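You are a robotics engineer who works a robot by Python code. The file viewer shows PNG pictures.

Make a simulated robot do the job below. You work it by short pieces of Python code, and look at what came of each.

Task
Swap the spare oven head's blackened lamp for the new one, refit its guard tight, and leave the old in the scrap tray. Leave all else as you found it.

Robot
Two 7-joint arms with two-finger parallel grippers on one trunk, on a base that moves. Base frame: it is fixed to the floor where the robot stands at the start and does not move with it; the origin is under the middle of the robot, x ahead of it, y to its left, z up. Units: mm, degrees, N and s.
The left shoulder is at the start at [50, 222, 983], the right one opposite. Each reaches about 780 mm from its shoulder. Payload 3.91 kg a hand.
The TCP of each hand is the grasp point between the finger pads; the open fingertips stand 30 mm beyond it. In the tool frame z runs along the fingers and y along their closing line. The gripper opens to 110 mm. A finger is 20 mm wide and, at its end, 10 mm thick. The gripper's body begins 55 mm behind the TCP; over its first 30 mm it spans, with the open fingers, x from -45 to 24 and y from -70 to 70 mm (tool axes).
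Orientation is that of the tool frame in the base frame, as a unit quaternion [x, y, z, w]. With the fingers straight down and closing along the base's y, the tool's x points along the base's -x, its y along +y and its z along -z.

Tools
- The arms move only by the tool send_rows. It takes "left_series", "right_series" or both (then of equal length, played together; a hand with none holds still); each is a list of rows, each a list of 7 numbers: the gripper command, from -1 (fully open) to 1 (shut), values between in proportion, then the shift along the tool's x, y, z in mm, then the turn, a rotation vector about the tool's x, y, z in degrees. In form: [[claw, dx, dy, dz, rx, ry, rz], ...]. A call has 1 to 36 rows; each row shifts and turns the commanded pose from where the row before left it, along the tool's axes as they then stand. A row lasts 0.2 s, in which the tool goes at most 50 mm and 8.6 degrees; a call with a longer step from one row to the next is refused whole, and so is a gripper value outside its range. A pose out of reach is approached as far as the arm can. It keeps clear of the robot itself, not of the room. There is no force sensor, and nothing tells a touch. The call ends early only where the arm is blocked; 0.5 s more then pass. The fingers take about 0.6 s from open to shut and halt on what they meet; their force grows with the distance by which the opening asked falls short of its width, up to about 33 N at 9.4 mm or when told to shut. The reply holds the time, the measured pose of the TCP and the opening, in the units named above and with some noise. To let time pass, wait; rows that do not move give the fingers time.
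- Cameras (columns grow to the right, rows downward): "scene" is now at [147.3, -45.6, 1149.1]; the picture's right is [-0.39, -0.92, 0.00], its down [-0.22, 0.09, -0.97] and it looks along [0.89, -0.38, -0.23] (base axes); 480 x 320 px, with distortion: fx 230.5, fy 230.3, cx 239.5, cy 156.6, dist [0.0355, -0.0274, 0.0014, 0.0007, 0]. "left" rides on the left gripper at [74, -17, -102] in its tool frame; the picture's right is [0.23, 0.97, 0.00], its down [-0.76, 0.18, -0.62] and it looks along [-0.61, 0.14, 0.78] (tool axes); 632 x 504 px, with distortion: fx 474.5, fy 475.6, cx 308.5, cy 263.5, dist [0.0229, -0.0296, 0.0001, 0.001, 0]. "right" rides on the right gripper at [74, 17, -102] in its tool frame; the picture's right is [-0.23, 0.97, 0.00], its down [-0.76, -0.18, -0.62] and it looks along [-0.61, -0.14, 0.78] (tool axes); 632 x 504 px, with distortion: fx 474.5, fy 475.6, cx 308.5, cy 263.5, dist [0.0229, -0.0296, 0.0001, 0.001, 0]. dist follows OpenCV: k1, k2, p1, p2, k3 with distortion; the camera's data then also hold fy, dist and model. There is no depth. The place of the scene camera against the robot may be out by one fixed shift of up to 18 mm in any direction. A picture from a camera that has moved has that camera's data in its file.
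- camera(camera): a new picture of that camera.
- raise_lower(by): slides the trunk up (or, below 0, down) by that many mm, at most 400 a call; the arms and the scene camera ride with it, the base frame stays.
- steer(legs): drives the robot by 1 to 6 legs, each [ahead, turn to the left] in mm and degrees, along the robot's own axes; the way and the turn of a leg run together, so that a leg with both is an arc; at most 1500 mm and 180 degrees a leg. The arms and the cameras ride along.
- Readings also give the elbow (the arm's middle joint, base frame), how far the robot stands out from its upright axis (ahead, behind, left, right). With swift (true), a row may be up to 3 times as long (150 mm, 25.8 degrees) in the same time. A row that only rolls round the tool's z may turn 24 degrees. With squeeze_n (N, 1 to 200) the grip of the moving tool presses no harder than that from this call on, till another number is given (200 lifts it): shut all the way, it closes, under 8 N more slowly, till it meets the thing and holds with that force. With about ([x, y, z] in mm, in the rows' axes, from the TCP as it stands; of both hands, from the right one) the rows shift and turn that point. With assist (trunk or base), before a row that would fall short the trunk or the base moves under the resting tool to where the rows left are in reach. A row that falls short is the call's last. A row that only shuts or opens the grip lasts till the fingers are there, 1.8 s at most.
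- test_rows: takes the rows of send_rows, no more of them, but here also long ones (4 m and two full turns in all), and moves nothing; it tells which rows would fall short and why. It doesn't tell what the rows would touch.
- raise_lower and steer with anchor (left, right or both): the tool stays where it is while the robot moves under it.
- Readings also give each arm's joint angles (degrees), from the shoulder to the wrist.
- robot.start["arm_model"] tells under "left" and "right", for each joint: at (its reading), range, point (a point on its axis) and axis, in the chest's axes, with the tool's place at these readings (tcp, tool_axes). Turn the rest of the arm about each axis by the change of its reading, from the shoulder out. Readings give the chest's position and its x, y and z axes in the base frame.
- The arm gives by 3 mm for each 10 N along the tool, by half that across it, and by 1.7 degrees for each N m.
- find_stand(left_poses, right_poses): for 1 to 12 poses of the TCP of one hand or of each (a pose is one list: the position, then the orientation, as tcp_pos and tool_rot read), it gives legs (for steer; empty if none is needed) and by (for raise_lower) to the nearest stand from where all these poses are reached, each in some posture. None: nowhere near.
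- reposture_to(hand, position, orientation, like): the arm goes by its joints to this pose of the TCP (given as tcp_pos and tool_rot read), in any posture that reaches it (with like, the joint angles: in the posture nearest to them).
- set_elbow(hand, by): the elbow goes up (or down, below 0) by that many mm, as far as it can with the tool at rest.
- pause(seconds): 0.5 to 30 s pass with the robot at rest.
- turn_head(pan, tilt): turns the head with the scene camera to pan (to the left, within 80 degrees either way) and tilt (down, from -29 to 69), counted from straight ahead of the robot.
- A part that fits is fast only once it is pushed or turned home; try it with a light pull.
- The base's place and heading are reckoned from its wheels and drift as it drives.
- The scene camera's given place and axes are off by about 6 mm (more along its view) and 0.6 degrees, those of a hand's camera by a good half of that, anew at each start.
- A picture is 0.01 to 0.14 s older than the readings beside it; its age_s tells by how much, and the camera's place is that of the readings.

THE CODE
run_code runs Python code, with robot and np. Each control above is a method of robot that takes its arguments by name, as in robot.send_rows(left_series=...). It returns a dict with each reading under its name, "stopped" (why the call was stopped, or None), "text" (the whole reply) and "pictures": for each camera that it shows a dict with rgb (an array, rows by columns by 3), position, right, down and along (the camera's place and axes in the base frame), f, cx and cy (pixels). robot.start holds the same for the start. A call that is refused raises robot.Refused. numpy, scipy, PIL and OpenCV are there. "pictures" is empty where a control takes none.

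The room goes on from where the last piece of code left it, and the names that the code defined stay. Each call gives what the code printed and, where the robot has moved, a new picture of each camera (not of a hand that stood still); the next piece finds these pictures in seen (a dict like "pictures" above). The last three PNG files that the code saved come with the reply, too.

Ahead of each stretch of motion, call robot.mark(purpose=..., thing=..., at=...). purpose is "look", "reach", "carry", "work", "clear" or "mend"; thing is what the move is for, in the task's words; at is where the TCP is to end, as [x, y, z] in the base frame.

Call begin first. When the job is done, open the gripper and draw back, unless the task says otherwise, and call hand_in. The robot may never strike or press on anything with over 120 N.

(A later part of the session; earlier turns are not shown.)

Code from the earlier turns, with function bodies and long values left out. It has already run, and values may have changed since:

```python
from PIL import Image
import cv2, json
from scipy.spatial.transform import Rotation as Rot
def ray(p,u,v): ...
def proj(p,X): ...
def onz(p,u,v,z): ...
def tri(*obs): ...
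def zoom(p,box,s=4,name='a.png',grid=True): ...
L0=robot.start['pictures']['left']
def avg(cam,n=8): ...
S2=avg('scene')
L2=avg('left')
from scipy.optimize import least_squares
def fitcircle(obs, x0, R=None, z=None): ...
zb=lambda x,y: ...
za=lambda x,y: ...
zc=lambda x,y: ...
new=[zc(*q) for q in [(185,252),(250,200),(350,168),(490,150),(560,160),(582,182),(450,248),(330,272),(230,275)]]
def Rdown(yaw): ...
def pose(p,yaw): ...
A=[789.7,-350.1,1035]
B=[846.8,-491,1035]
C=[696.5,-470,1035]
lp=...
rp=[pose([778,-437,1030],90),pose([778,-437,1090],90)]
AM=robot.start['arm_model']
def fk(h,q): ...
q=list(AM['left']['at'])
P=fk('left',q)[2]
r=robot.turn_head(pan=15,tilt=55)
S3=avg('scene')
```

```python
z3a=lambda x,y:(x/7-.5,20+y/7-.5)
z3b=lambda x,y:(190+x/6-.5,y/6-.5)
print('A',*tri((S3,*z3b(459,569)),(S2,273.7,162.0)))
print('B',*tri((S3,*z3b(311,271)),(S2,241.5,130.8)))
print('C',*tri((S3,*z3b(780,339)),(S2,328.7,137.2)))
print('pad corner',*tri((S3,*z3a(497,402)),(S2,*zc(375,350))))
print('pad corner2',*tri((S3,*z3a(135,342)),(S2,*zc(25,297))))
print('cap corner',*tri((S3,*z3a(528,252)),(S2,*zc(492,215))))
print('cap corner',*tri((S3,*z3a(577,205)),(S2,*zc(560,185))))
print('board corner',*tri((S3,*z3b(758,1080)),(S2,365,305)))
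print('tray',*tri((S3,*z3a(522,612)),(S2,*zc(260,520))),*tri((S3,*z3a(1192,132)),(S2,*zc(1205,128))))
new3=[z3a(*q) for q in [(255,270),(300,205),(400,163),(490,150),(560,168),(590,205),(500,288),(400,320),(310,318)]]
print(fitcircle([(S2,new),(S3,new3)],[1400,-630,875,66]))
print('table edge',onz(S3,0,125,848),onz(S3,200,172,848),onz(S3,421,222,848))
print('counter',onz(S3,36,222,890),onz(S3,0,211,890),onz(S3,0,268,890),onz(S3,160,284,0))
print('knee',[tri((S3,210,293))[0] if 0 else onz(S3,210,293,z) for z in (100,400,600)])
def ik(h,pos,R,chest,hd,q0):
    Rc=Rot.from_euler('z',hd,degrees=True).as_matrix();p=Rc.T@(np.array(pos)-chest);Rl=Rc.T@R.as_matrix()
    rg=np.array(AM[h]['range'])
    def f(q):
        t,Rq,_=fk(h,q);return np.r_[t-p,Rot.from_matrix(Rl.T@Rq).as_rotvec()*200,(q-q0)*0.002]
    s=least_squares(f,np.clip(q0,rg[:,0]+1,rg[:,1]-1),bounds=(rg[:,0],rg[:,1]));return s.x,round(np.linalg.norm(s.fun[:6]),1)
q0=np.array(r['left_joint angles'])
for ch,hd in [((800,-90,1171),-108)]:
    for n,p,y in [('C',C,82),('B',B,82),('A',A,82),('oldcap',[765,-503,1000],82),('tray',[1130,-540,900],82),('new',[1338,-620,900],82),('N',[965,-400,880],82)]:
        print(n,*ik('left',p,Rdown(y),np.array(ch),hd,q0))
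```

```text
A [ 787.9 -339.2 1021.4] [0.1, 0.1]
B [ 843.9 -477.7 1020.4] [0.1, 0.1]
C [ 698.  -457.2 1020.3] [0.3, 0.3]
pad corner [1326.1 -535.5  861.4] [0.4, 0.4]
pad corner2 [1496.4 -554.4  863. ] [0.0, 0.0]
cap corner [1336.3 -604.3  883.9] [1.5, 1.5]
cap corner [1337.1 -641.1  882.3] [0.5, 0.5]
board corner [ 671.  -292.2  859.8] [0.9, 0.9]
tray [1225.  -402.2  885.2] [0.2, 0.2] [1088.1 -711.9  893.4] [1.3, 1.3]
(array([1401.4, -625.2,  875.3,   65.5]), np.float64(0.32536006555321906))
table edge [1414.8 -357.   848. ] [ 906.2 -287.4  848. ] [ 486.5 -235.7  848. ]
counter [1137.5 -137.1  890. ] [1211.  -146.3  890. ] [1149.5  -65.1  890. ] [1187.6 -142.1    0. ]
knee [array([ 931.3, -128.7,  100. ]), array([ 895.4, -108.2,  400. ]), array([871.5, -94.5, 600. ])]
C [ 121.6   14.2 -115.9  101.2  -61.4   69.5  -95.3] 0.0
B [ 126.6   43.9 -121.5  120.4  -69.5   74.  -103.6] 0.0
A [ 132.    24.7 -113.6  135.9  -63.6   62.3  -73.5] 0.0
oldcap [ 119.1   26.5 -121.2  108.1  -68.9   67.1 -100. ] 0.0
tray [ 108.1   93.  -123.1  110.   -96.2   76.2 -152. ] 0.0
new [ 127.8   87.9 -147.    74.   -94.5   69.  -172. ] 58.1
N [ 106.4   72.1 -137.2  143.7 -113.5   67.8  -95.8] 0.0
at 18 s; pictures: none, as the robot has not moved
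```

```python
robot.mark(purpose='reach',thing='guard nuts',at=[675,-476,1152])
r=robot.steer(legs=[[60,28],[105,-37]])
print(r['text'])
```

```text
time: 21.7
left_tcp_pos: [680.9, -474.0, 1152.2]
left_tool_rot: [0.8, 0.6, 0.0, 0.0]
left_width: 110.0
left_joint angles: [128.4, 11.5, -106.1, 87.3, -52.1, 86.0, -111.0]
left_elbow: [966.0, -435.7, 1350.5]
right_tcp_pos: [337.8, -268.6, 1121.7]
right_tool_rot: [0.8, 0.601, 0.0, 0.0]
right_width: 109.8
right_joint angles: [16.6, 104.8, 3.8, 118.5, 112.8, -100.8, 29.0]
right_elbow: [293.7, 11.4, 1253.0]
trunk travel left (down, up): [-413.0, 70.0]
robot x, y, heading: [795.1, -88.5, -106.3]
stands out: [448.0, 293.0, 326.0, 579.0]
chest position: [794.5, -88.8, 1169.5]
chest axes: [[-0.2803, -0.9599, 0.0], [0.9599, -0.2803, 0.0002], [-0.0002, 0.0, 1.0]]
head pan, tilt: [15.0, 54.9]
at 22 s; pictures: scene, right, left
```

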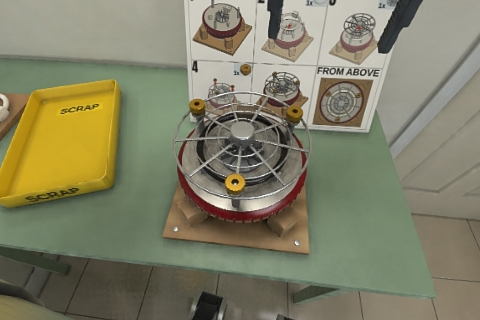

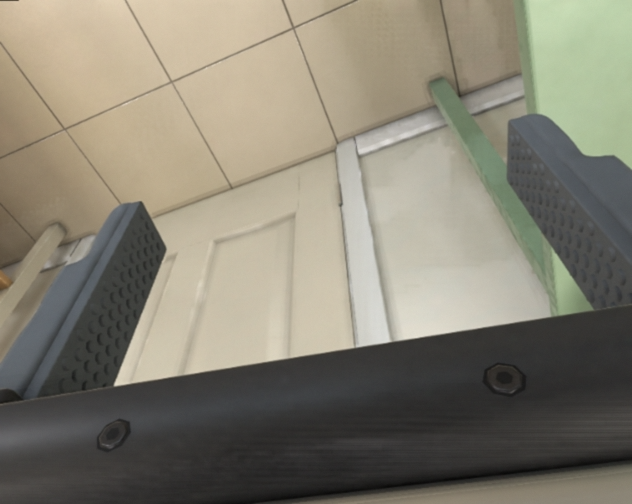

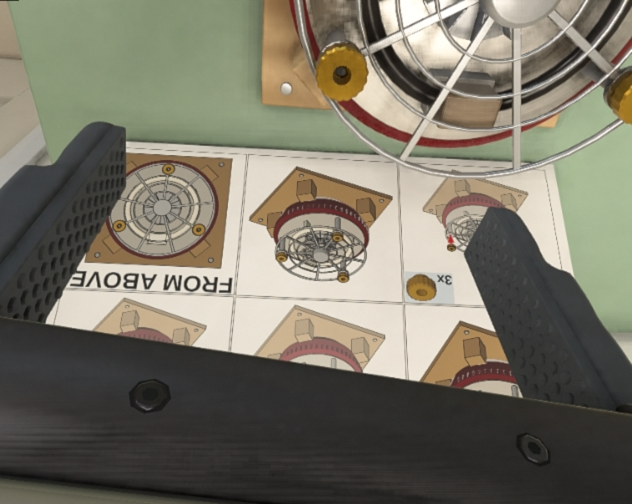

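```python
S4=avg('scene');L4=avg('left')
zoom(S4,(160,80,320,250),8,'a.png')
zoom(L4,(290,0,632,190),4,'b.png')
Image.fromarray(L4['rgb']).crop((60,140,570,400)).rotate(180).resize((1530,780),Image.BICUBIC).save('c.png')
```

```text
at 22 s; pictures: a.png, b.png, c.png
```

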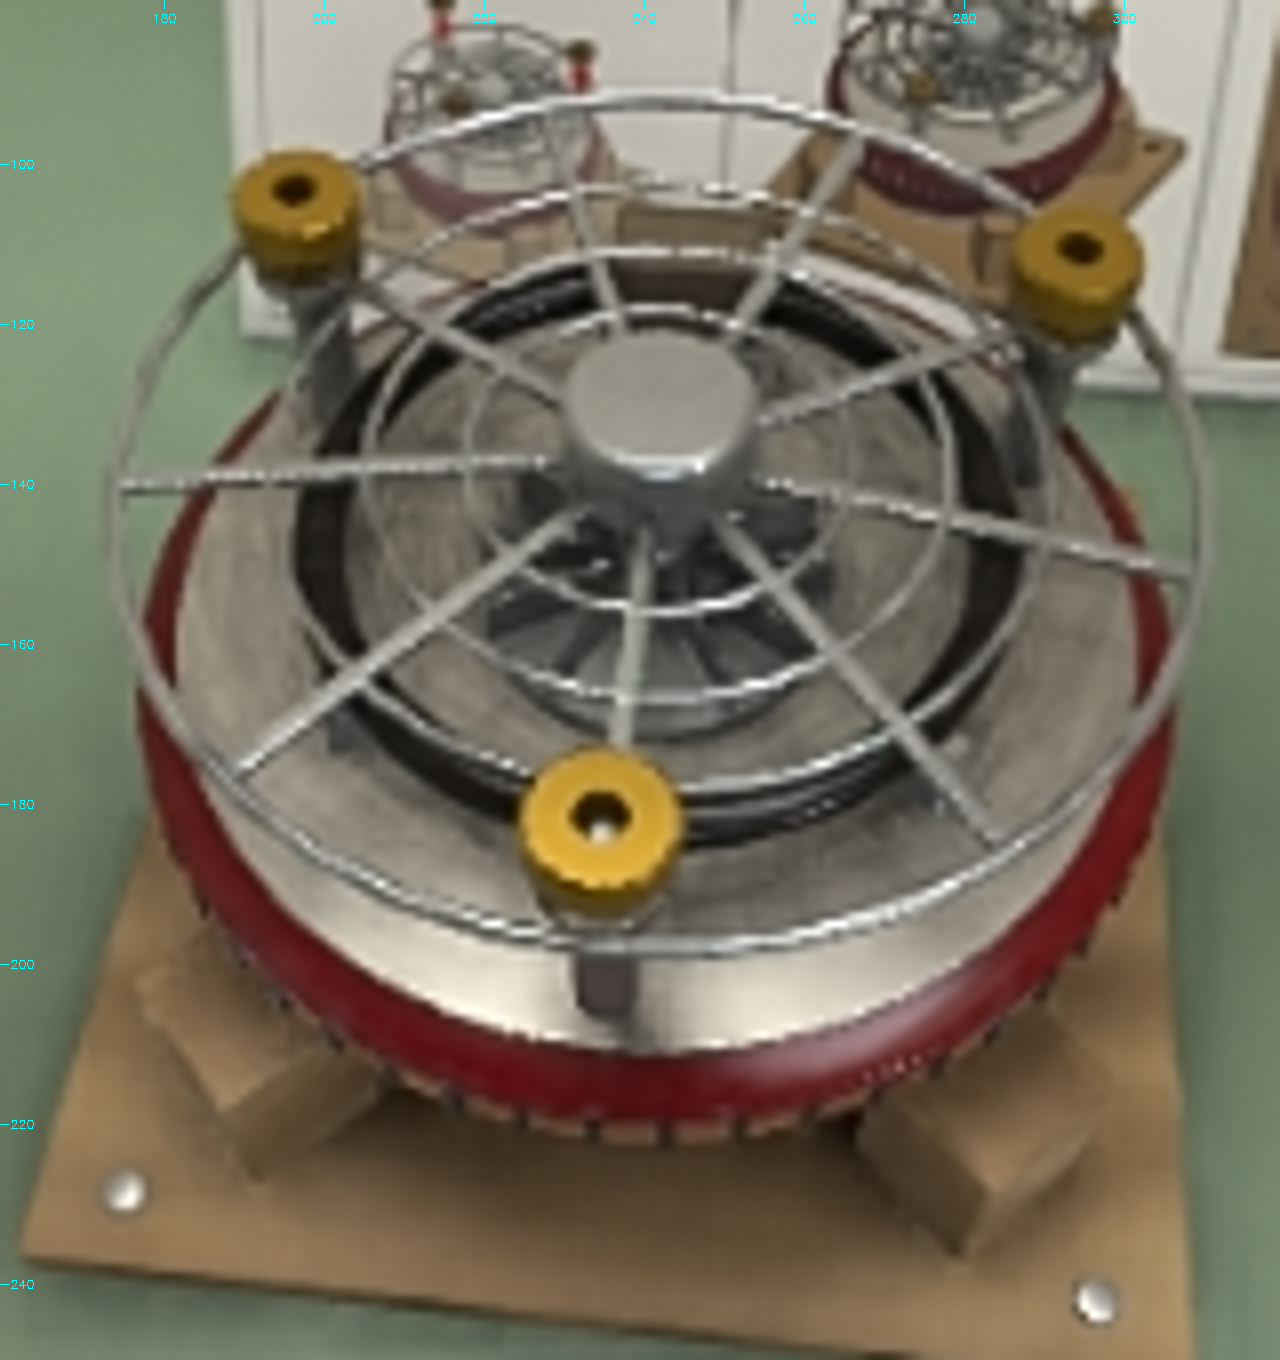

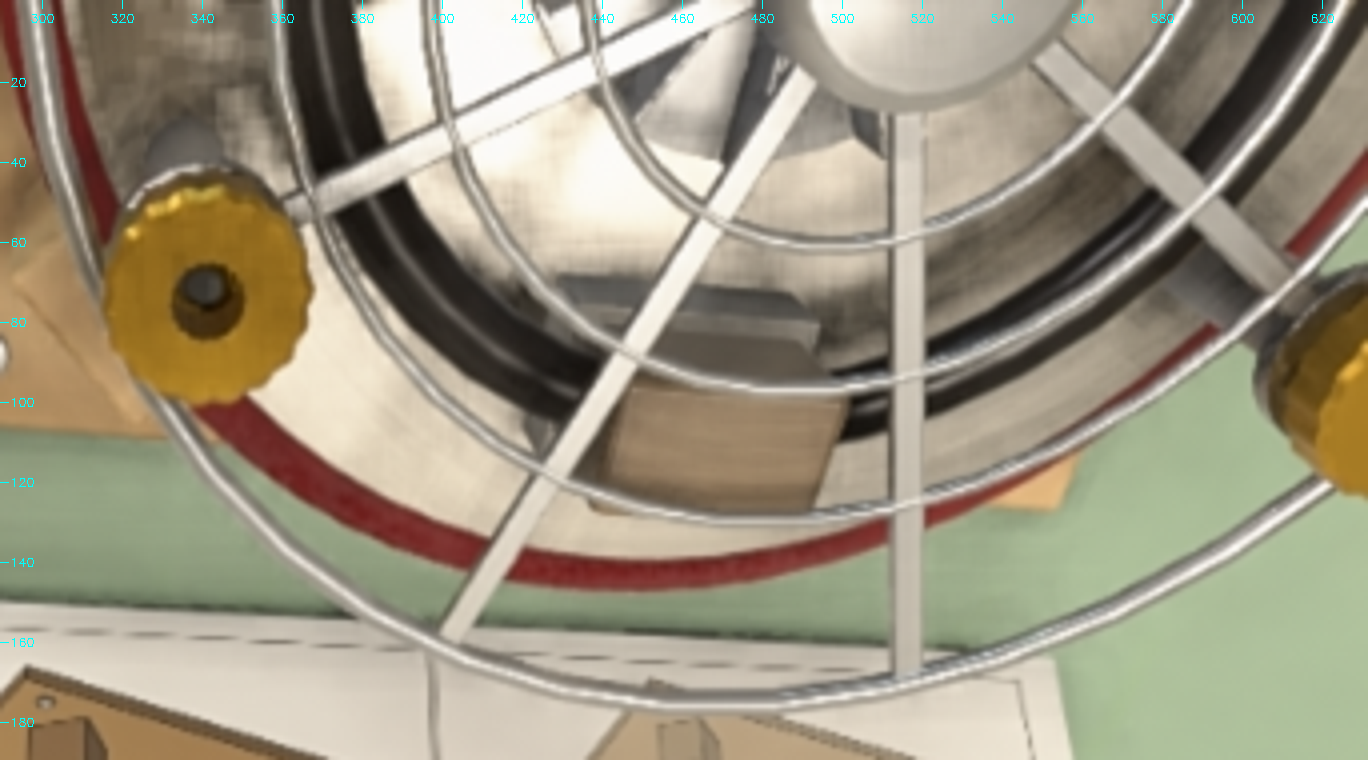

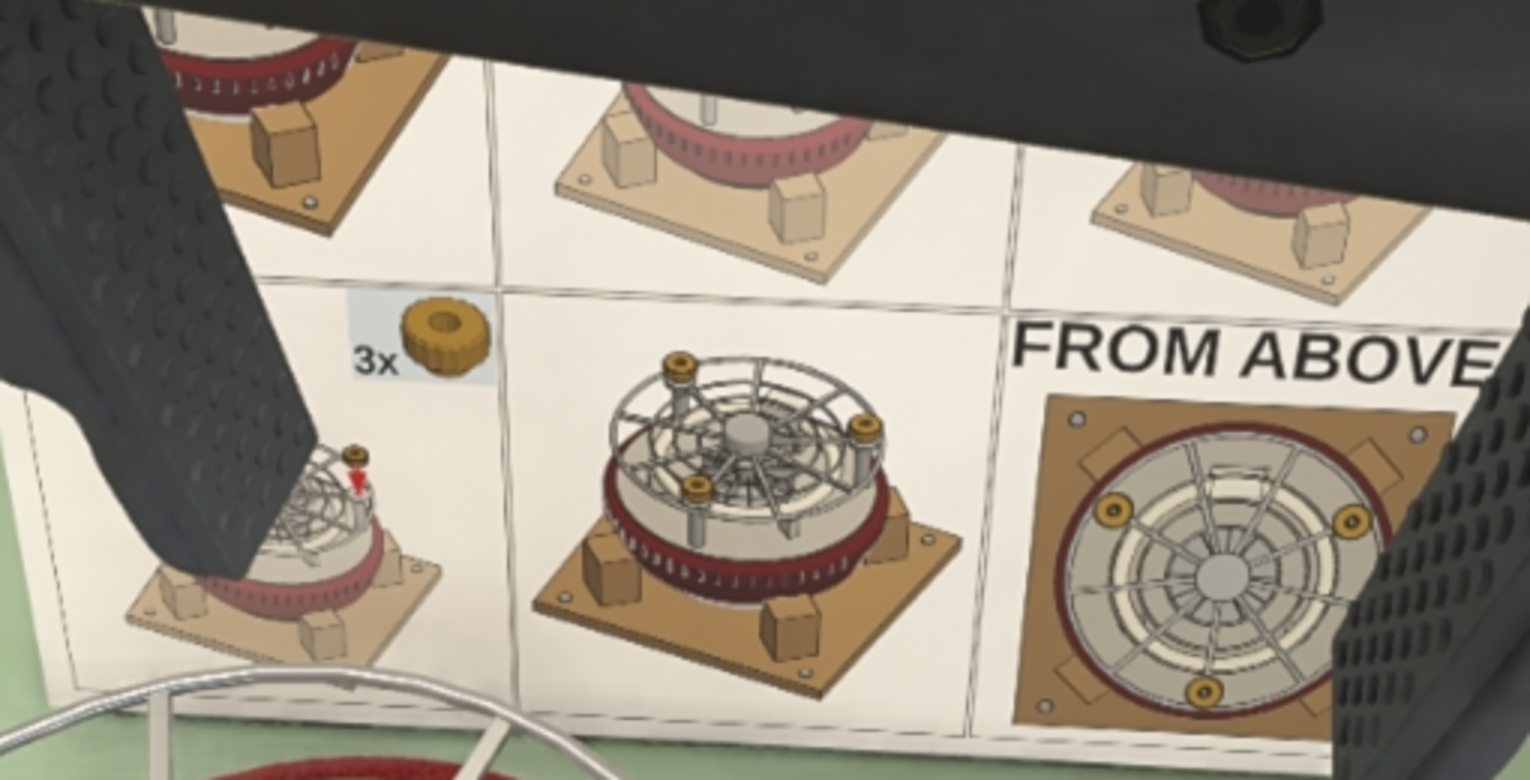

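```python
z4a=lambda x,y:(160+x/8-.5,80+y/8-.5)
z4b=lambda x,y:(290+x/4-.5,y/4-.5)
print('C',*tri((S4,*z4a(1080,249)),(L4,*z4b(208,302))))
print('screw',*tri((S4,*z4a(1080,249)),(L4,*z4b(208,302))))
for n,q in dict(A=(602,815),B=(294,189),C=(1080,249),hub=(660,400)).items(): print(n,onz(S4,*z4a(*q),1019))
print('C by hand cam',onz(L4,*z4b(208,302),1018))
print('card',tri((S4,368,131),(L4,40,135))[0] if 0 else '',*tri((S4,189.5,121.5),(L4,553,165)))
print('card mid',*tri((S4,252.5,63),(L4,404,303)),*tri((S4,319,65),(L4,235.5,296)))
def state(r,h='left'): return np.array(r[h+'_tcp_pos']),Rot.from_quat(r[h+'_tool_rot'])
def yawof(R): x=R.as_matrix()[:,0];return np.degrees(np.arctan2(x[1],x[0]))
p,R=state(r)
print(R.inv().apply(L4['position']-p),R.inv().apply(L4['right'])*100,R.inv().apply(L4['down'])*100)
for x in (-10,10):
    for y in (-55,55): print(x,y,proj(L4,p+R.apply([x,y,30])))
zoom(L4,(40,110,160,230),8,'a.png');zoom(L4,(440,190,560,310),8,'b.png')
```

```text
C [ 695.6 -470.1 1014.6] [3.4, 3.4]
screw [ 695.6 -470.1 1014.6] [3.4, 3.4]
A [ 784.5 -345.6 1019. ]
B [ 841.8 -482.9 1019. ]
C [ 694.5 -463.1 1019. ]
hub [ 773.5 -427.7 1019. ]
C by hand cam [ 698.4 -470.9 1018. ]
card  [ 898.3 -612.3  849.1] [4.0, 4.0]
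card mid [ 746.4 -664.2  971. ] [3.8, 3.8] [ 611.2 -644.4  976.3] [5.2, 5.2]
[  74.1  -15.8 -101. ] [22.8 97.4  0. ] [-76.2  17.8 -62.3]
-10 -55 [[124.4 184.7]]
-10 55 [[453.4 249.3]]
10 -55 [[123.8 124.1]]
10 55 [[479.5 200.1]]
at 22 s; pictures: a.png, b.png
```

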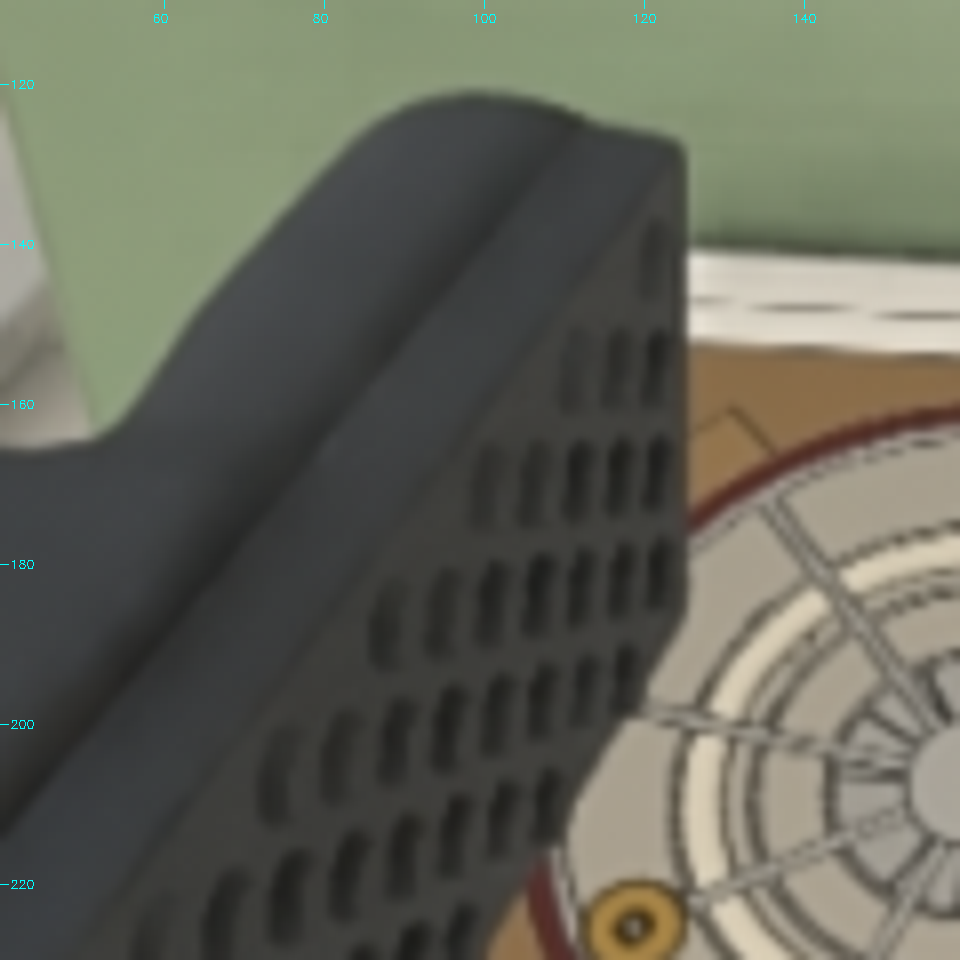

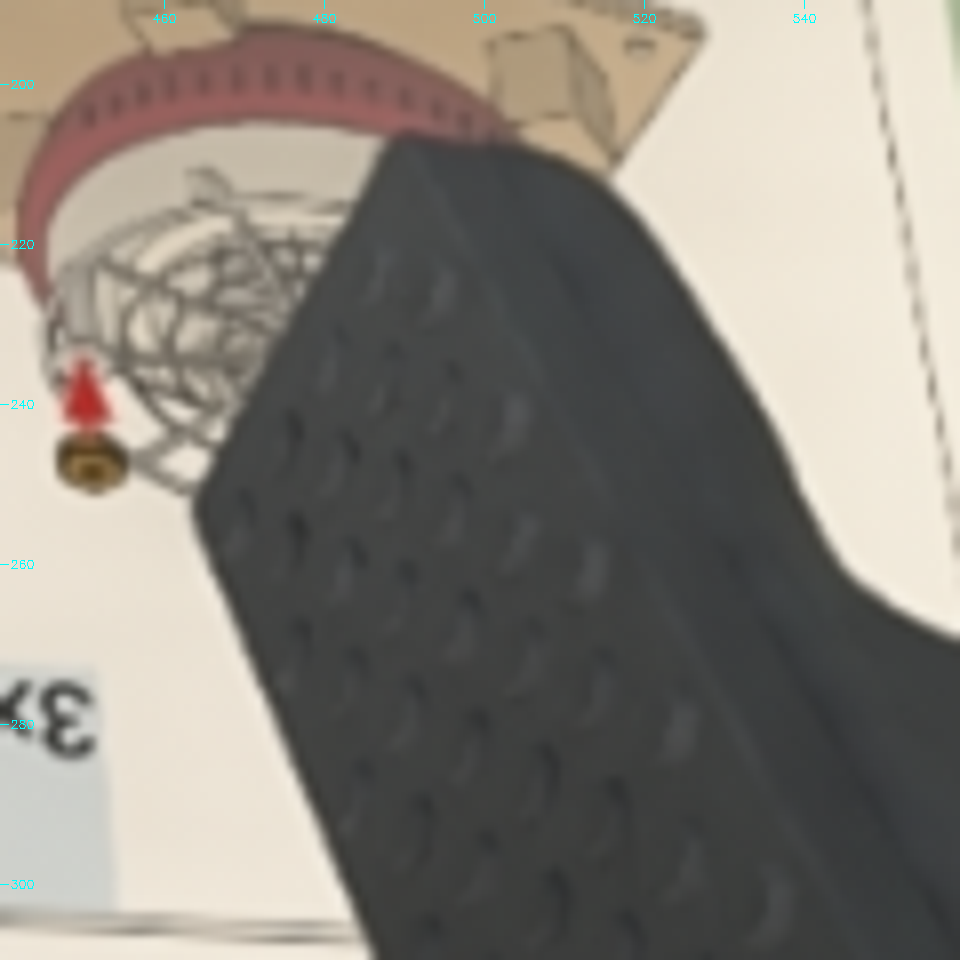

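```python
ST={'r':r}
LOG=[]
CMD={h:state(r,h) for h in ('left','right')}
GR={'left':-1.0,'right':-1.0}
YAW={h:yawof(CMD[h][1]) for h in CMD}   # unwrapped yaw
def claw(w): return float(np.clip(1-2*w/110,-1,1))
def brief(r,hs=('left',)):
    for h in hs:
        p,R=state(r,h);print(h,'t',r['time'],'p',p,'yaw %.1f'%yawof(R),'tilt',np.degrees(R.as_matrix()[:2,2]),'w',r[h+'_width'],'q',np.array(r[h+'_joint angles']),'err',p-CMD[h][0],'yawerr %.1f'%((yawof(R)-yawof(CMD[h][1])+180)%360-180),'stopped',r['stopped'])
def plan(h,wps,v=40,w=8.3,n=None,ease=True):
    """wps: list of (pos,yaw,opening or None). One flowing path through them; returns rows and the end state."""
    P=[np.r_[CMD[h][0],YAW[h],GR[h]]]
    for p,y,g in wps: P.append(np.r_[np.array(p,float),P[-1][3] if y is None else y,P[-1][4] if g is None else claw(g)])
    P=np.array(P);d=np.diff(P,axis=0)
    c=np.maximum(np.maximum(np.linalg.norm(d[:,:3],axis=1)/v,abs(d[:,3])/w),1e-6);cs=np.r_[0,np.cumsum(c)]
    T=cs[-1];N=n or int(np.ceil(T+(1.0 if ease and T>1.5 else 0)))
    wt=np.ones(N)
    if ease and N>2: wt[0]=wt[-1]=0.5
    s=np.cumsum(wt)/wt.sum()*T
    Q=np.stack([np.interp(s,cs,P[:,k]) for k in range(5)],1)
    rows=[];p,R=CMD[h]
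    for q in Q:
        Rn=Rdown(q[3]);rows.append([float(np.clip(q[4],-1,1))]+list(map(float,R.inv().apply(q[:3]-p)))+list(map(float,np.degrees((R.inv()*Rn).as_rotvec()))));p,R=q[:3],Rn
    return rows,(p,R,Q[-1,3],Q[-1,4])
def commit(h,e): CMD[h]=(e[0],e[1]);YAW[h]=e[2];GR[h]=e[3]
def send(plans,**kw):
    n=max(len(x[0]) for x in plans.values());a={}
    for h,(rows,e) in plans.items(): a[h+'_series']=rows+[[rows[-1][0],0,0,0,0,0,0]]*(n-len(rows))
    r=robot.send_rows(**a,**kw);ST['r']=r
    for h,(rows,e) in plans.items(): commit(h,e)
    brief(r,tuple(plans))
    if r['stopped'] or 'short' in r['text']: print(r['text'])
    return r
def go(h,wps,v=40,w=8.3,n=None,ease=True,**kw): return send({h:plan(h,wps,v,w,n,ease)},**kw)
def test(h,wps,**k): print(robot.test_rows(**{h+'_series':plan(h,wps,**k)[0]})['text'])
def shot(h='left',n=4):
    rs=[robot.camera(camera=h) for _ in range(n)];q=dict(rs[-1]['pictures'][h])
    q['rgb']=np.mean([x['pictures'][h]['rgb'].astype(float) for x in rs],0).round().astype(np.uint8)
    q['tcp']=state(ST['r'],h);q['w']=ST['r'][h+'_width'];return q
L4['tcp']=state(r);L4['w']=110
print(robot.camera(camera='left').keys())
test('left',[([697,-470,1085],12,46)])
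robot.mark(purpose='reach',thing='guard nut, back right',at=[697,-470,1035])
r=go('left',[([697,-470,1085],12,46)])
L5=shot();p,R=L5['tcp'];print(R.inv().apply(L5['position']-p))
```

```text
dict_keys(['stopped', 'text', 'taken', 'pictures'])
every row is in reach
left t 23.8 p [ 697.4 -469.4 1084.9] yaw 11.8 tilt [-0.2 -0. ] w 46.3 q [ 116.8   16.9 -101.5   97.6  -65.    83.8 -165.2] err [ 0.4  0.6 -0.1] yawerr -0.2 stopped None
[  75.   -16.1 -102.4]
at 24 s; pictures: scene, left
```

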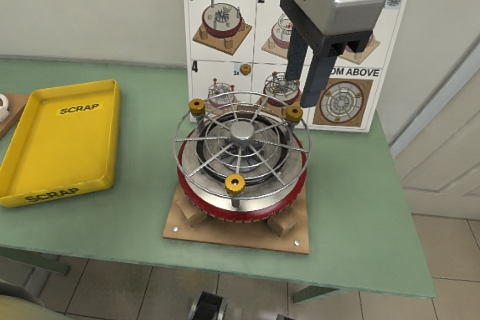

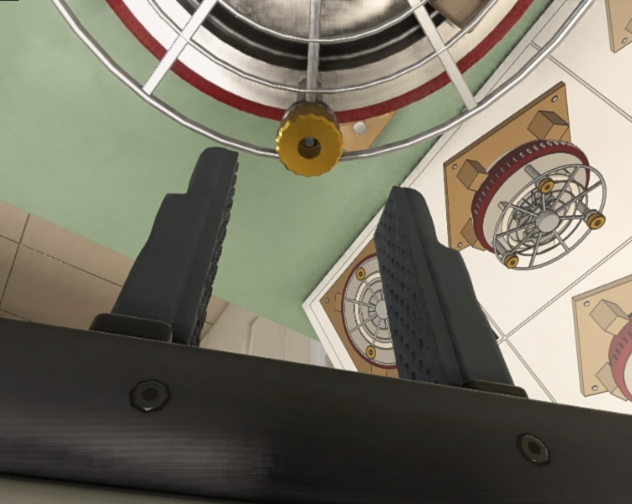

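```python
np.set_printoptions(precision=2,suppress=True)
for P_ in (L0,L2,L4,L5):
    Rc=np.c_[P_['right'],P_['down'],P_['along']]
    print(P_['position'],np.linalg.det(Rc))
p,R=state(robot.start);print(R.inv().apply(L0['position']-p),R.inv().as_matrix()@np.c_[L0['right'],L0['down'],L0['along']]*100)
print(L5['position']-CMD['left'][1].apply([74,-17,-102]))
zoom(L5,(265,90,355,190),10,'a.png');zoom(L5,(190,130,430,290),5,'b.png');zoom(L4,(300,30,385,115),10,'c.png')
```

```text
[ 330.5  -16.1 1254. ] 0.99997657409
[ 725.8 -248.6 1253.3] 1.0000915939
[ 686.5 -398.4 1253.2] 0.9999747541680001
[ 767.9 -438.2 1187. ] 1.000045933344
[  74.2  -16.1 -101.3] [[ 22.66 -76.19 -60.67]
 [ 97.4   17.75  14.1 ]
 [  0.02 -62.3   78.22]]
[ 699.05 -470.21 1085.  ]
at 24 s; pictures: a.png, b.png, c.png
```

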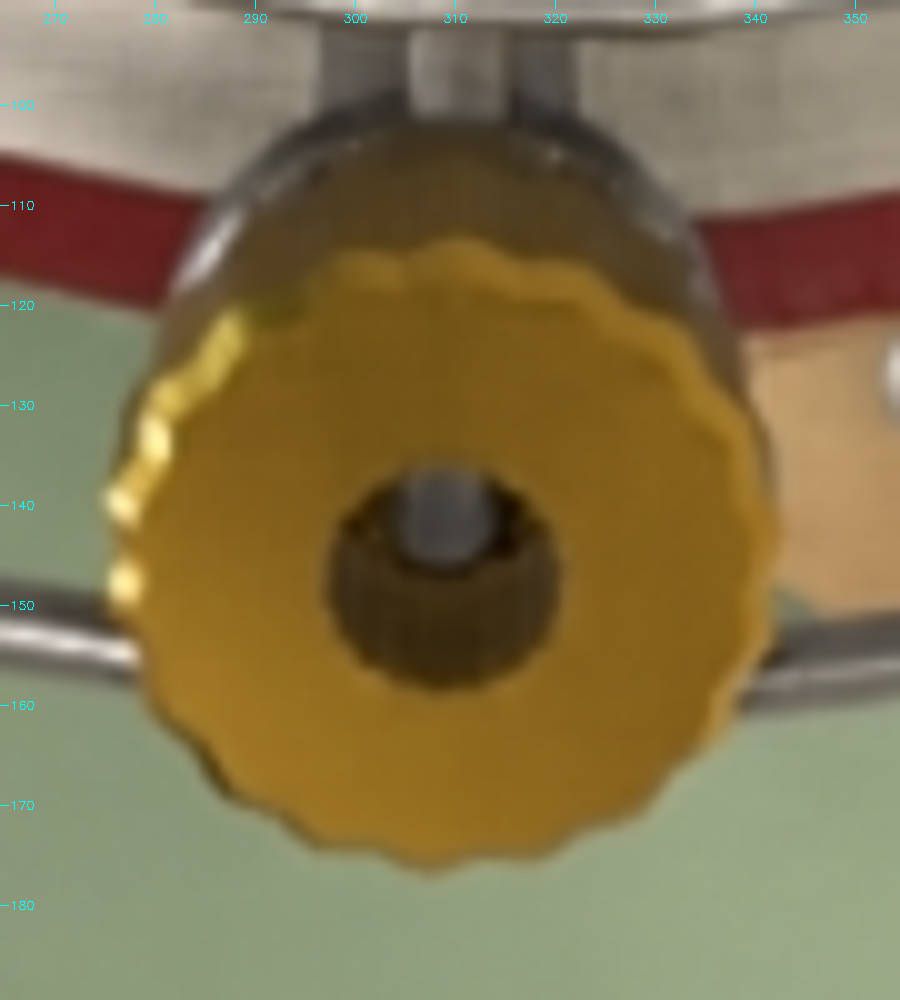

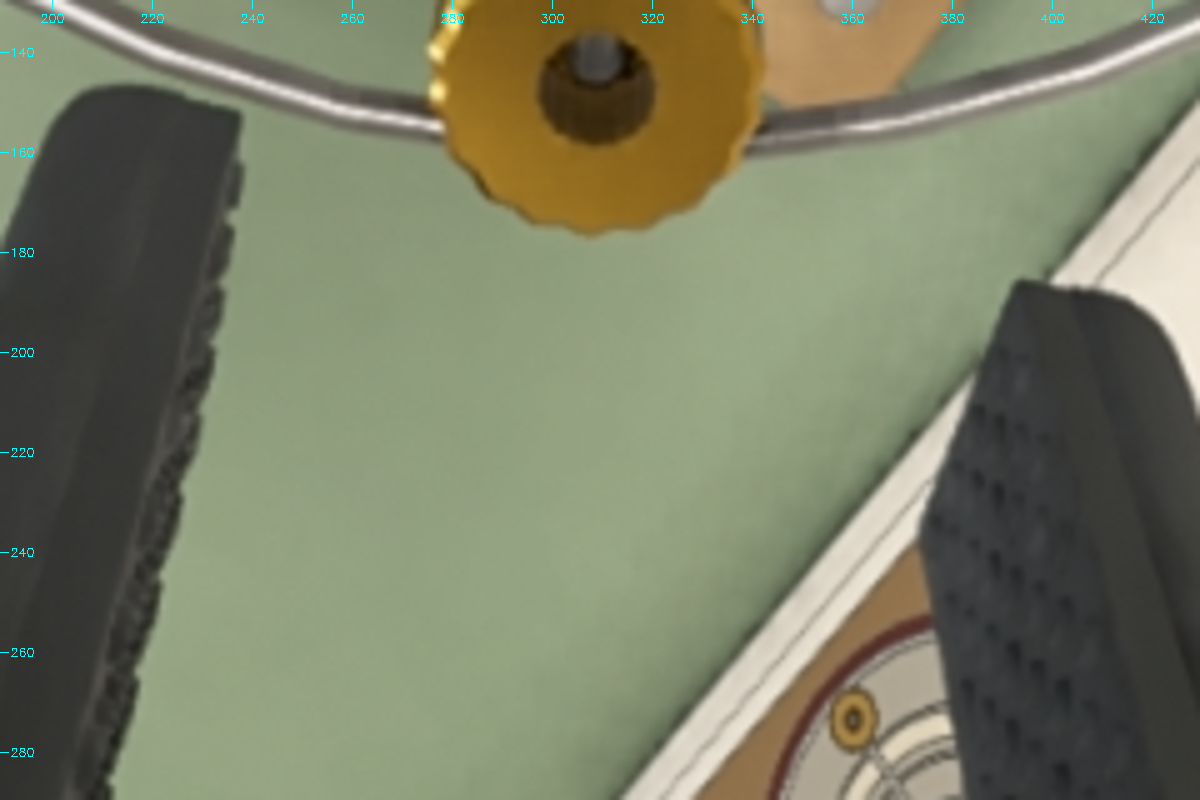

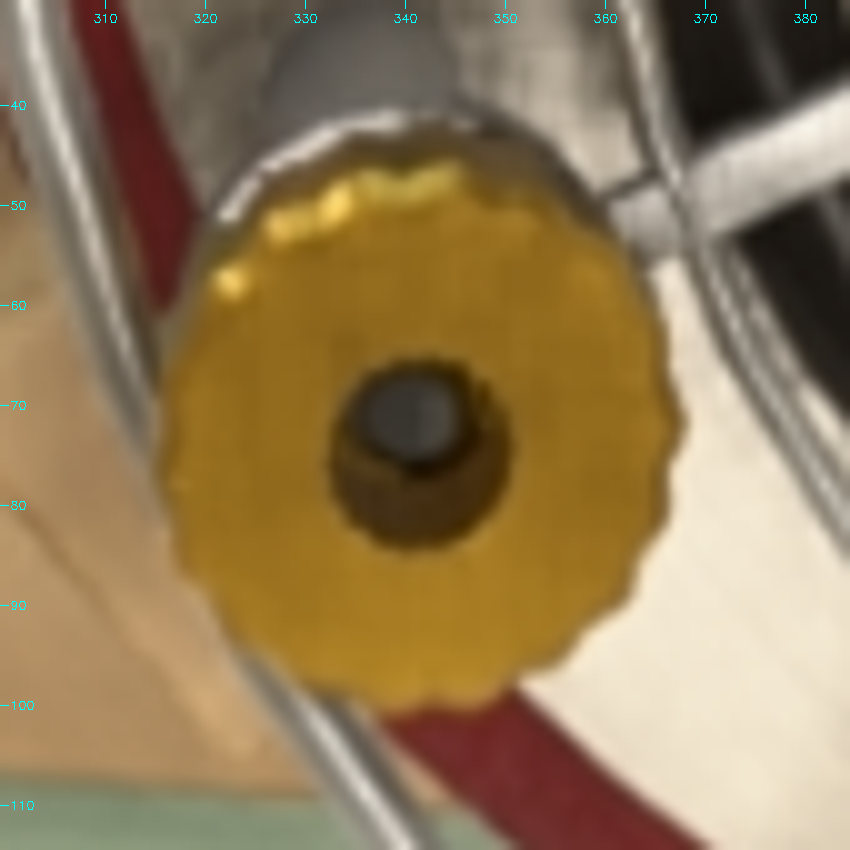

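```python
def blob(p,u,v,rad=12):
    hsv=cv2.cvtColor(p['rgb'],cv2.COLOR_RGB2HSV).astype(int)
    m=((hsv[...,0]>14)&(hsv[...,0]<30)&(hsv[...,1]>120)).astype(np.uint8)
    yy,xx=np.mgrid[:m.shape[0],:m.shape[1]];m&=((xx-u)**2+(yy-v)**2<rad**2)
    c=cv2.convexHull(cv2.findNonZero(m));mm=cv2.moments(c);return mm['m10']/mm['m00'],mm['m01']/mm['m00']
E0=np.array([74.3,-16.6,-101.6]);RE0=Rot.from_matrix(np.array([[22.66,-76.19,-60.67],[97.4,17.75,14.1],[0.02,-62.3,78.22]])/100)
def toolpose(P):
    Rc=Rot.from_matrix(np.c_[P['right'],P['down'],P['along']]);Rt=Rc*RE0.inv()
    return P['position']-Rt.apply(E0),Rt
for P_ in (L4,L5):
    a,b=toolpose(P_);print(a,P_['tcp'][0],np.degrees((P_['tcp'][1].inv()*b).as_rotvec()))
CAL=np.zeros(6)
def cam(P,cal=None,dp=np.zeros(6)):
    cal=CAL if cal is None else cal
    a,b=toolpose(P);a=a+dp[:3];b=Rot.from_rotvec(np.radians(dp[3:]))*b
    Rc=(b*Rot.from_rotvec(np.radians(cal[3:]))*RE0).as_matrix()
    q=dict(P);q.update(position=a+b.apply(E0+cal[:3]),right=Rc[:,0],down=Rc[:,1],along=Rc[:,2]);return q
def toolcam(cal=None):
    cal=CAL if cal is None else cal
    Rc=(Rot.from_rotvec(np.radians(cal[3:]))*RE0).as_matrix()
    q=dict(L4);q.update(position=E0+cal[:3],right=Rc[:,0],down=Rc[:,1],along=Rc[:,2]);return q
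PICS={'L4':L4,'L5':L5}
OBS=[('C','L4',(341.5,75.0)),('C','L5',(308.7,147.0)),
 ('c1','L4',blob(L4,168,169,8)),('c1','L5',blob(L5,360,273.5,8)),
 ('c2','L4',blob(L4,119,225,8)),('c2','L5',blob(L5,371,352,8)),
 ('c3','L4',blob(L4,343,277,6)),('c3','L5',blob(L5,596,221,10)),
 ('c4','L4',blob(L4,281,256,6)),('c4','L5',blob(L5,511,261,8))]
FING=[((-10,-55,30),(125.3,187)),((10,-55,30),(125,127)),((-10,55,30),(463,253)),((10,55,30),(488.5,205.5)),((10,-23.15,30),(237.7,152)),((10,23.15,30),(393,185)),((-10,23.15,30),(373,236))]
def bundle(sp=0.4,sr=0.12,verbose=True):
    global CAL,PT
    names=sorted({o[0] for o in OBS});pn=sorted(PICS)
    X0=[tri(*[(cam(PICS[o[1]]),*o[2]) for o in OBS if o[0]==n])[0] for n in names]
    def f(x):
        cal=x[:6];X=x[6:6+3*len(names)].reshape(-1,3);D=x[6+3*len(names):].reshape(-1,6)
        cs={k:cam(PICS[k],cal,D[i]) for i,k in enumerate(pn)}
        out=[cal[:3]/3,cal[3:]/0.4,(D[:,:3]/sp).ravel(),(D[:,3:]/sr).ravel()]
        out+=[(proj(cs[k],X[names.index(n)])[0]-uv)/0.6 for n,k,uv in OBS]
        tc=toolcam(cal);out+=[(proj(tc,X_)[0]-uv)/1.5 for X_,uv in FING]
        return np.concatenate(out)
    s=least_squares(f,np.r_[CAL,np.ravel(X0),np.zeros(6*len(pn))]);CAL=s.x[:6]
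    sd=np.sqrt(np.diag(np.linalg.inv(s.jac.T@s.jac)))
    PT={n:s.x[6+3*i:9+3*i] for i,n in enumerate(names)}
    print('cal',CAL,'sd',sd[:6],'rms',np.std(s.fun))
    if verbose:
        for i,n in enumerate(names): print(n,PT[n],sd[6+3*i:9+3*i])
        print('finger res',s.fun[-2*len(FING):]*1.5)
bundle()
```

```text
[ 681.71 -474.36 1151.59] [ 680.9 -474.  1152.2] [-0.    0.01 -0.05]
[ 698.41 -469.68 1085.52] [ 697.4 -469.4 1084.9] [ 0.04  0.13 -0.07]
cal [-1.23 -0.35  4.56  0.13 -0.05 -0.02] sd [0.64 0.74 0.58 0.23 0.24 0.22] rms 0.477637445632687
C [ 697.14 -470.1  1018.19] [0.6  0.55 1.71]
c1 [ 553.99 -583.6   877.97] [3.15 2.24 5.65]
c2 [ 519.15 -607.82  926.5 ] [3.48 2.53 4.68]
c3 [ 699.36 -646.37  957.4 ] [1.21 3.13 4.08]
c4 [ 650.3 -633.1  944.6] [1.69 2.77 4.13]
finger res [ 0.35  1.48  0.09 -0.33 -1.02  1.43  0.92 -1.03  1.3  -0.82 -1.31 -1.21
 -1.77  0.71]
at 24 s; pictures: none, as the robot has not moved
```

```python
r=go('left',[([696.2,-470.3,1037.5],9,46)],v=20)
L6=shot()
print(toolpose(L6)[0],proj(toolcam(),[[0,0,19],[0,0,21],[1,0,19],[0,1,19]]))
zoom(L6,(220,130,400,290),7,'a.png')
```

```text
left t 25.0 p [ 696.2 -470.  1037.4] yaw 9.2 tilt [-0.11 -0.01] w 46.3 q [ 111.9   16.6 -104.2  100.   -70.5   79.2 -165.7] err [ 0.   0.3 -0.1] yawerr 0.2 stopped None
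[ 696.68 -470.24 1037.58] [[309.28 216.27]
 [309.29 212.54]
 [310.07 213.42]
 [312.63 216.94]]
at 25 s; pictures: scene, left, a.png
```

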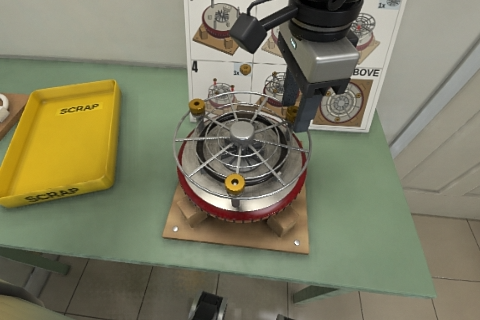

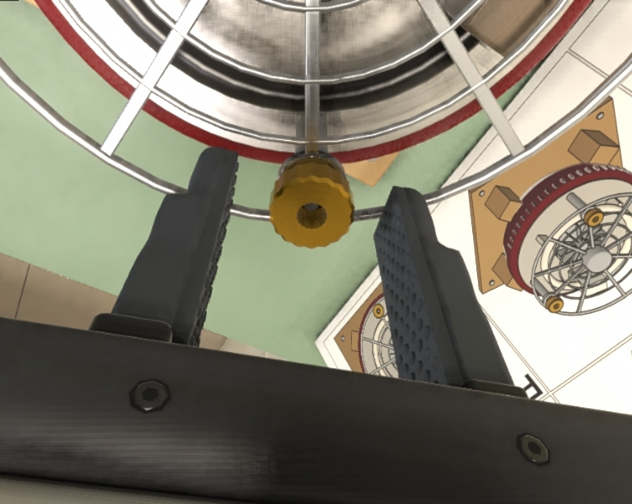

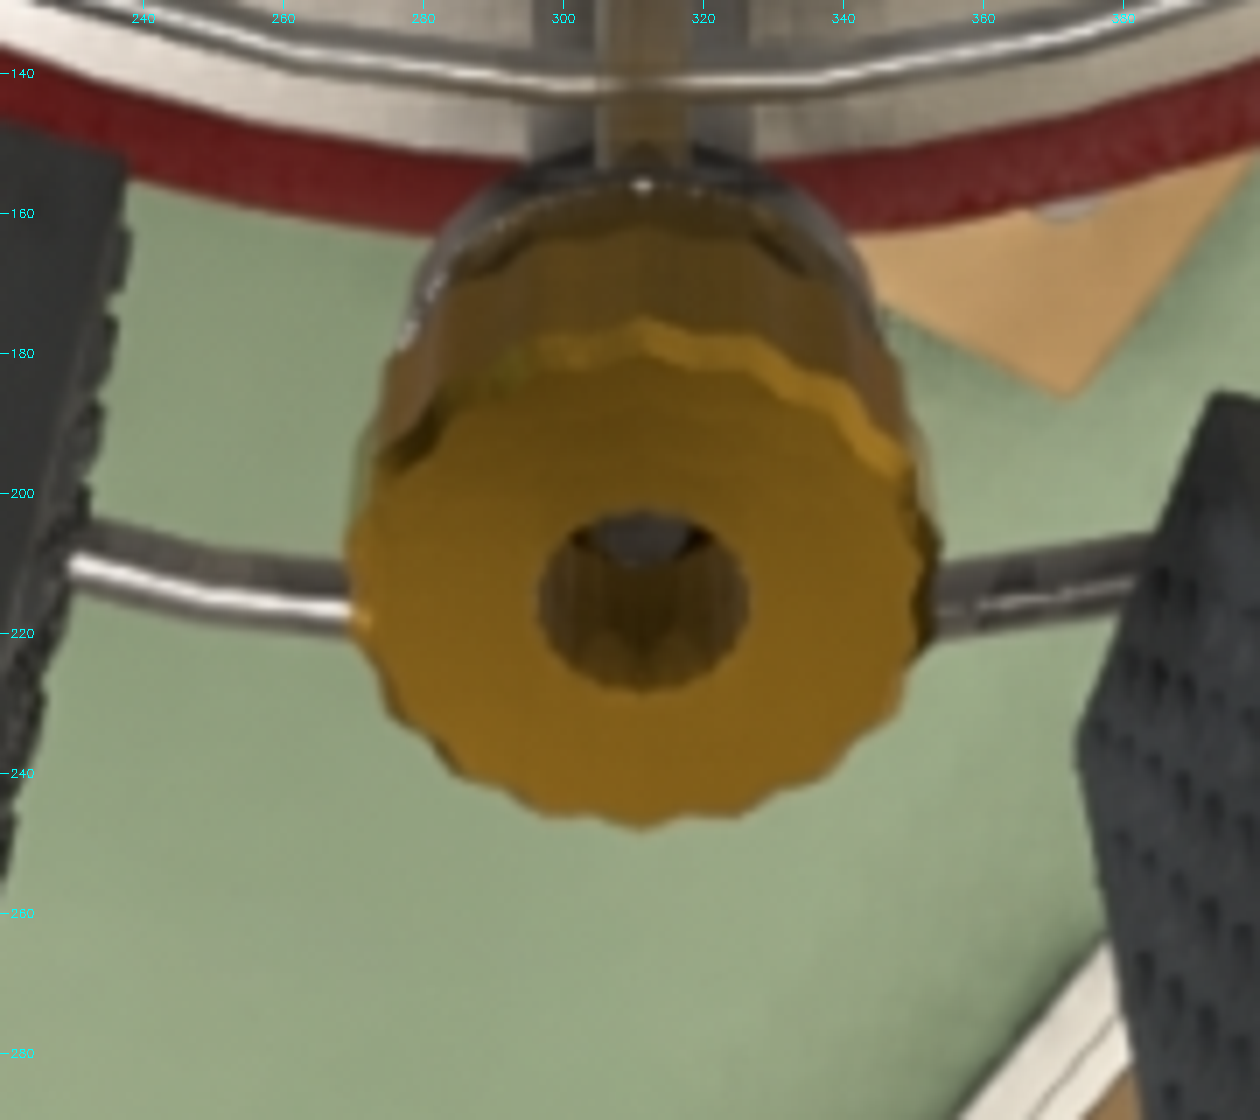

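```python
PICS['L6']=L6;OBS.append(('C','L6',(311.4,215.5)));bundle(verbose=False);print(PT['C'])
def grip_rows(h,w,n=1):
    return [[claw(w),0,0,0,0,0,0]]*n,(CMD[h][0],CMD[h][1],YAW[h],claw(w))
def cat(h,*steps):
    """chain plans: each step is a function giving a plan from the running commanded state"""
    save=(CMD[h],YAW[h],GR[h]);rows=[]
    for s in steps:
        rw,e=s();rows+=rw;commit(h,e)
    CMD[h],YAW[h],GR[h]=save
    return rows,e
def here(h='left',dz=0): return CMD[h][0]+np.array([0,0,dz])
robot.mark(purpose='work',thing='guard nut, back right',at=[696.3,-470.8,1038.5])
pl=cat('left',lambda:plan('left',[([696.3,-470.8,1037.5],None,30)]),lambda:grip_rows('left',0),lambda:plan('left',[(here(dz=0.5),YAW['left']+160,None)],w=23))
try: r=send({'left':pl})
except robot.Refused as e: print('refused',e)
L7=shot();zoom(L7,(220,130,400,290),7,'a.png');print(toolpose(L7)[0])
```

```text
cal [-1.09 -0.63  4.77  0.03 -0.14 -0.05] sd [0.62 0.69 0.55 0.22 0.23 0.22] rms 0.4655826906451084
[ 697.2  -470.33 1018.62]
left t 28.5 p [ 696.4 -470.5 1037.8] yaw 169.1 tilt [-0.22  0.14] w 22.2 q [ 129.3    8.9 -124.7  100.   -51.1   62.3  -15.8] err [ 0.1  0.3 -0.2] yawerr 0.1 stopped None
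[ 696.89 -471.37 1038.03]
at 29 s; pictures: scene, left, a.png
```

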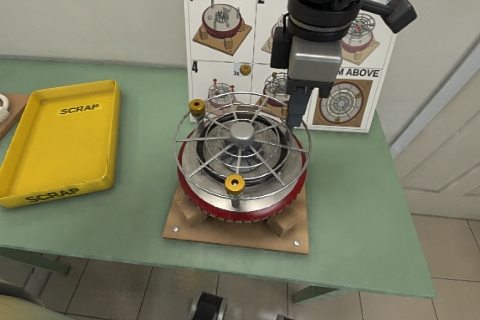

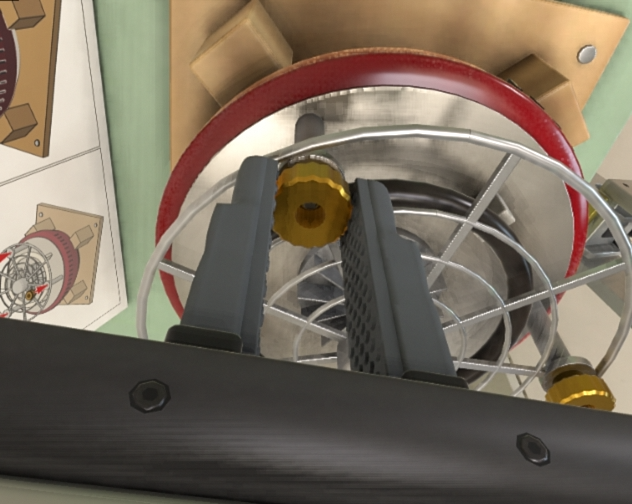

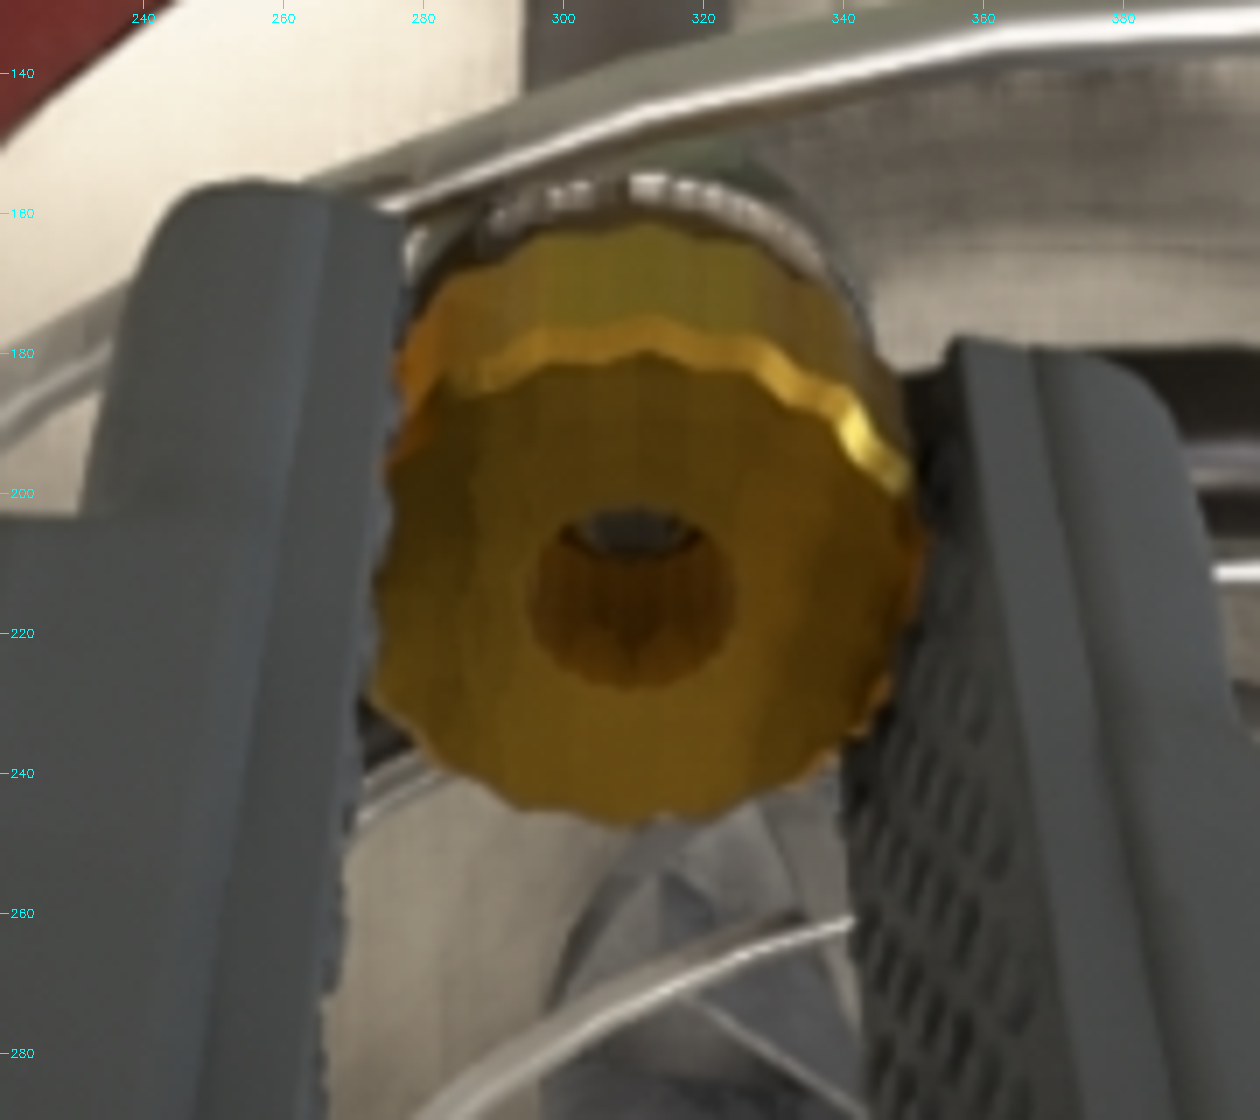

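```python
PICS['L7']=L7;OBS.append(('C7','L7',(309.8,215.0))) if 0 else None
del PICS['L7']
r=go('left',[(here(dz=0.6),YAW['left']+150,None),(here(dz=3),YAW['left']+180,None)],w=23)
L8=shot();zoom(L8,(220,130,400,290),7,'a.png');print(toolpose(L8)[0])
zoom(L7,(0,60,160,330),5,'b.png')
```

```text
left t 30.7 p [ 697.7 -469.8 1037.7] yaw -10.9 tilt [-0.23  0.02] w 22.1 q [ 139.4    0.4 -136.8  100.   -33.9   53.2  152.6] err [ 1.4  1.  -3.3] yawerr 0.1 stopped None
[ 695.95 -470.33 1038.02]
at 31 s; pictures: scene, left, a.png, b.png
```

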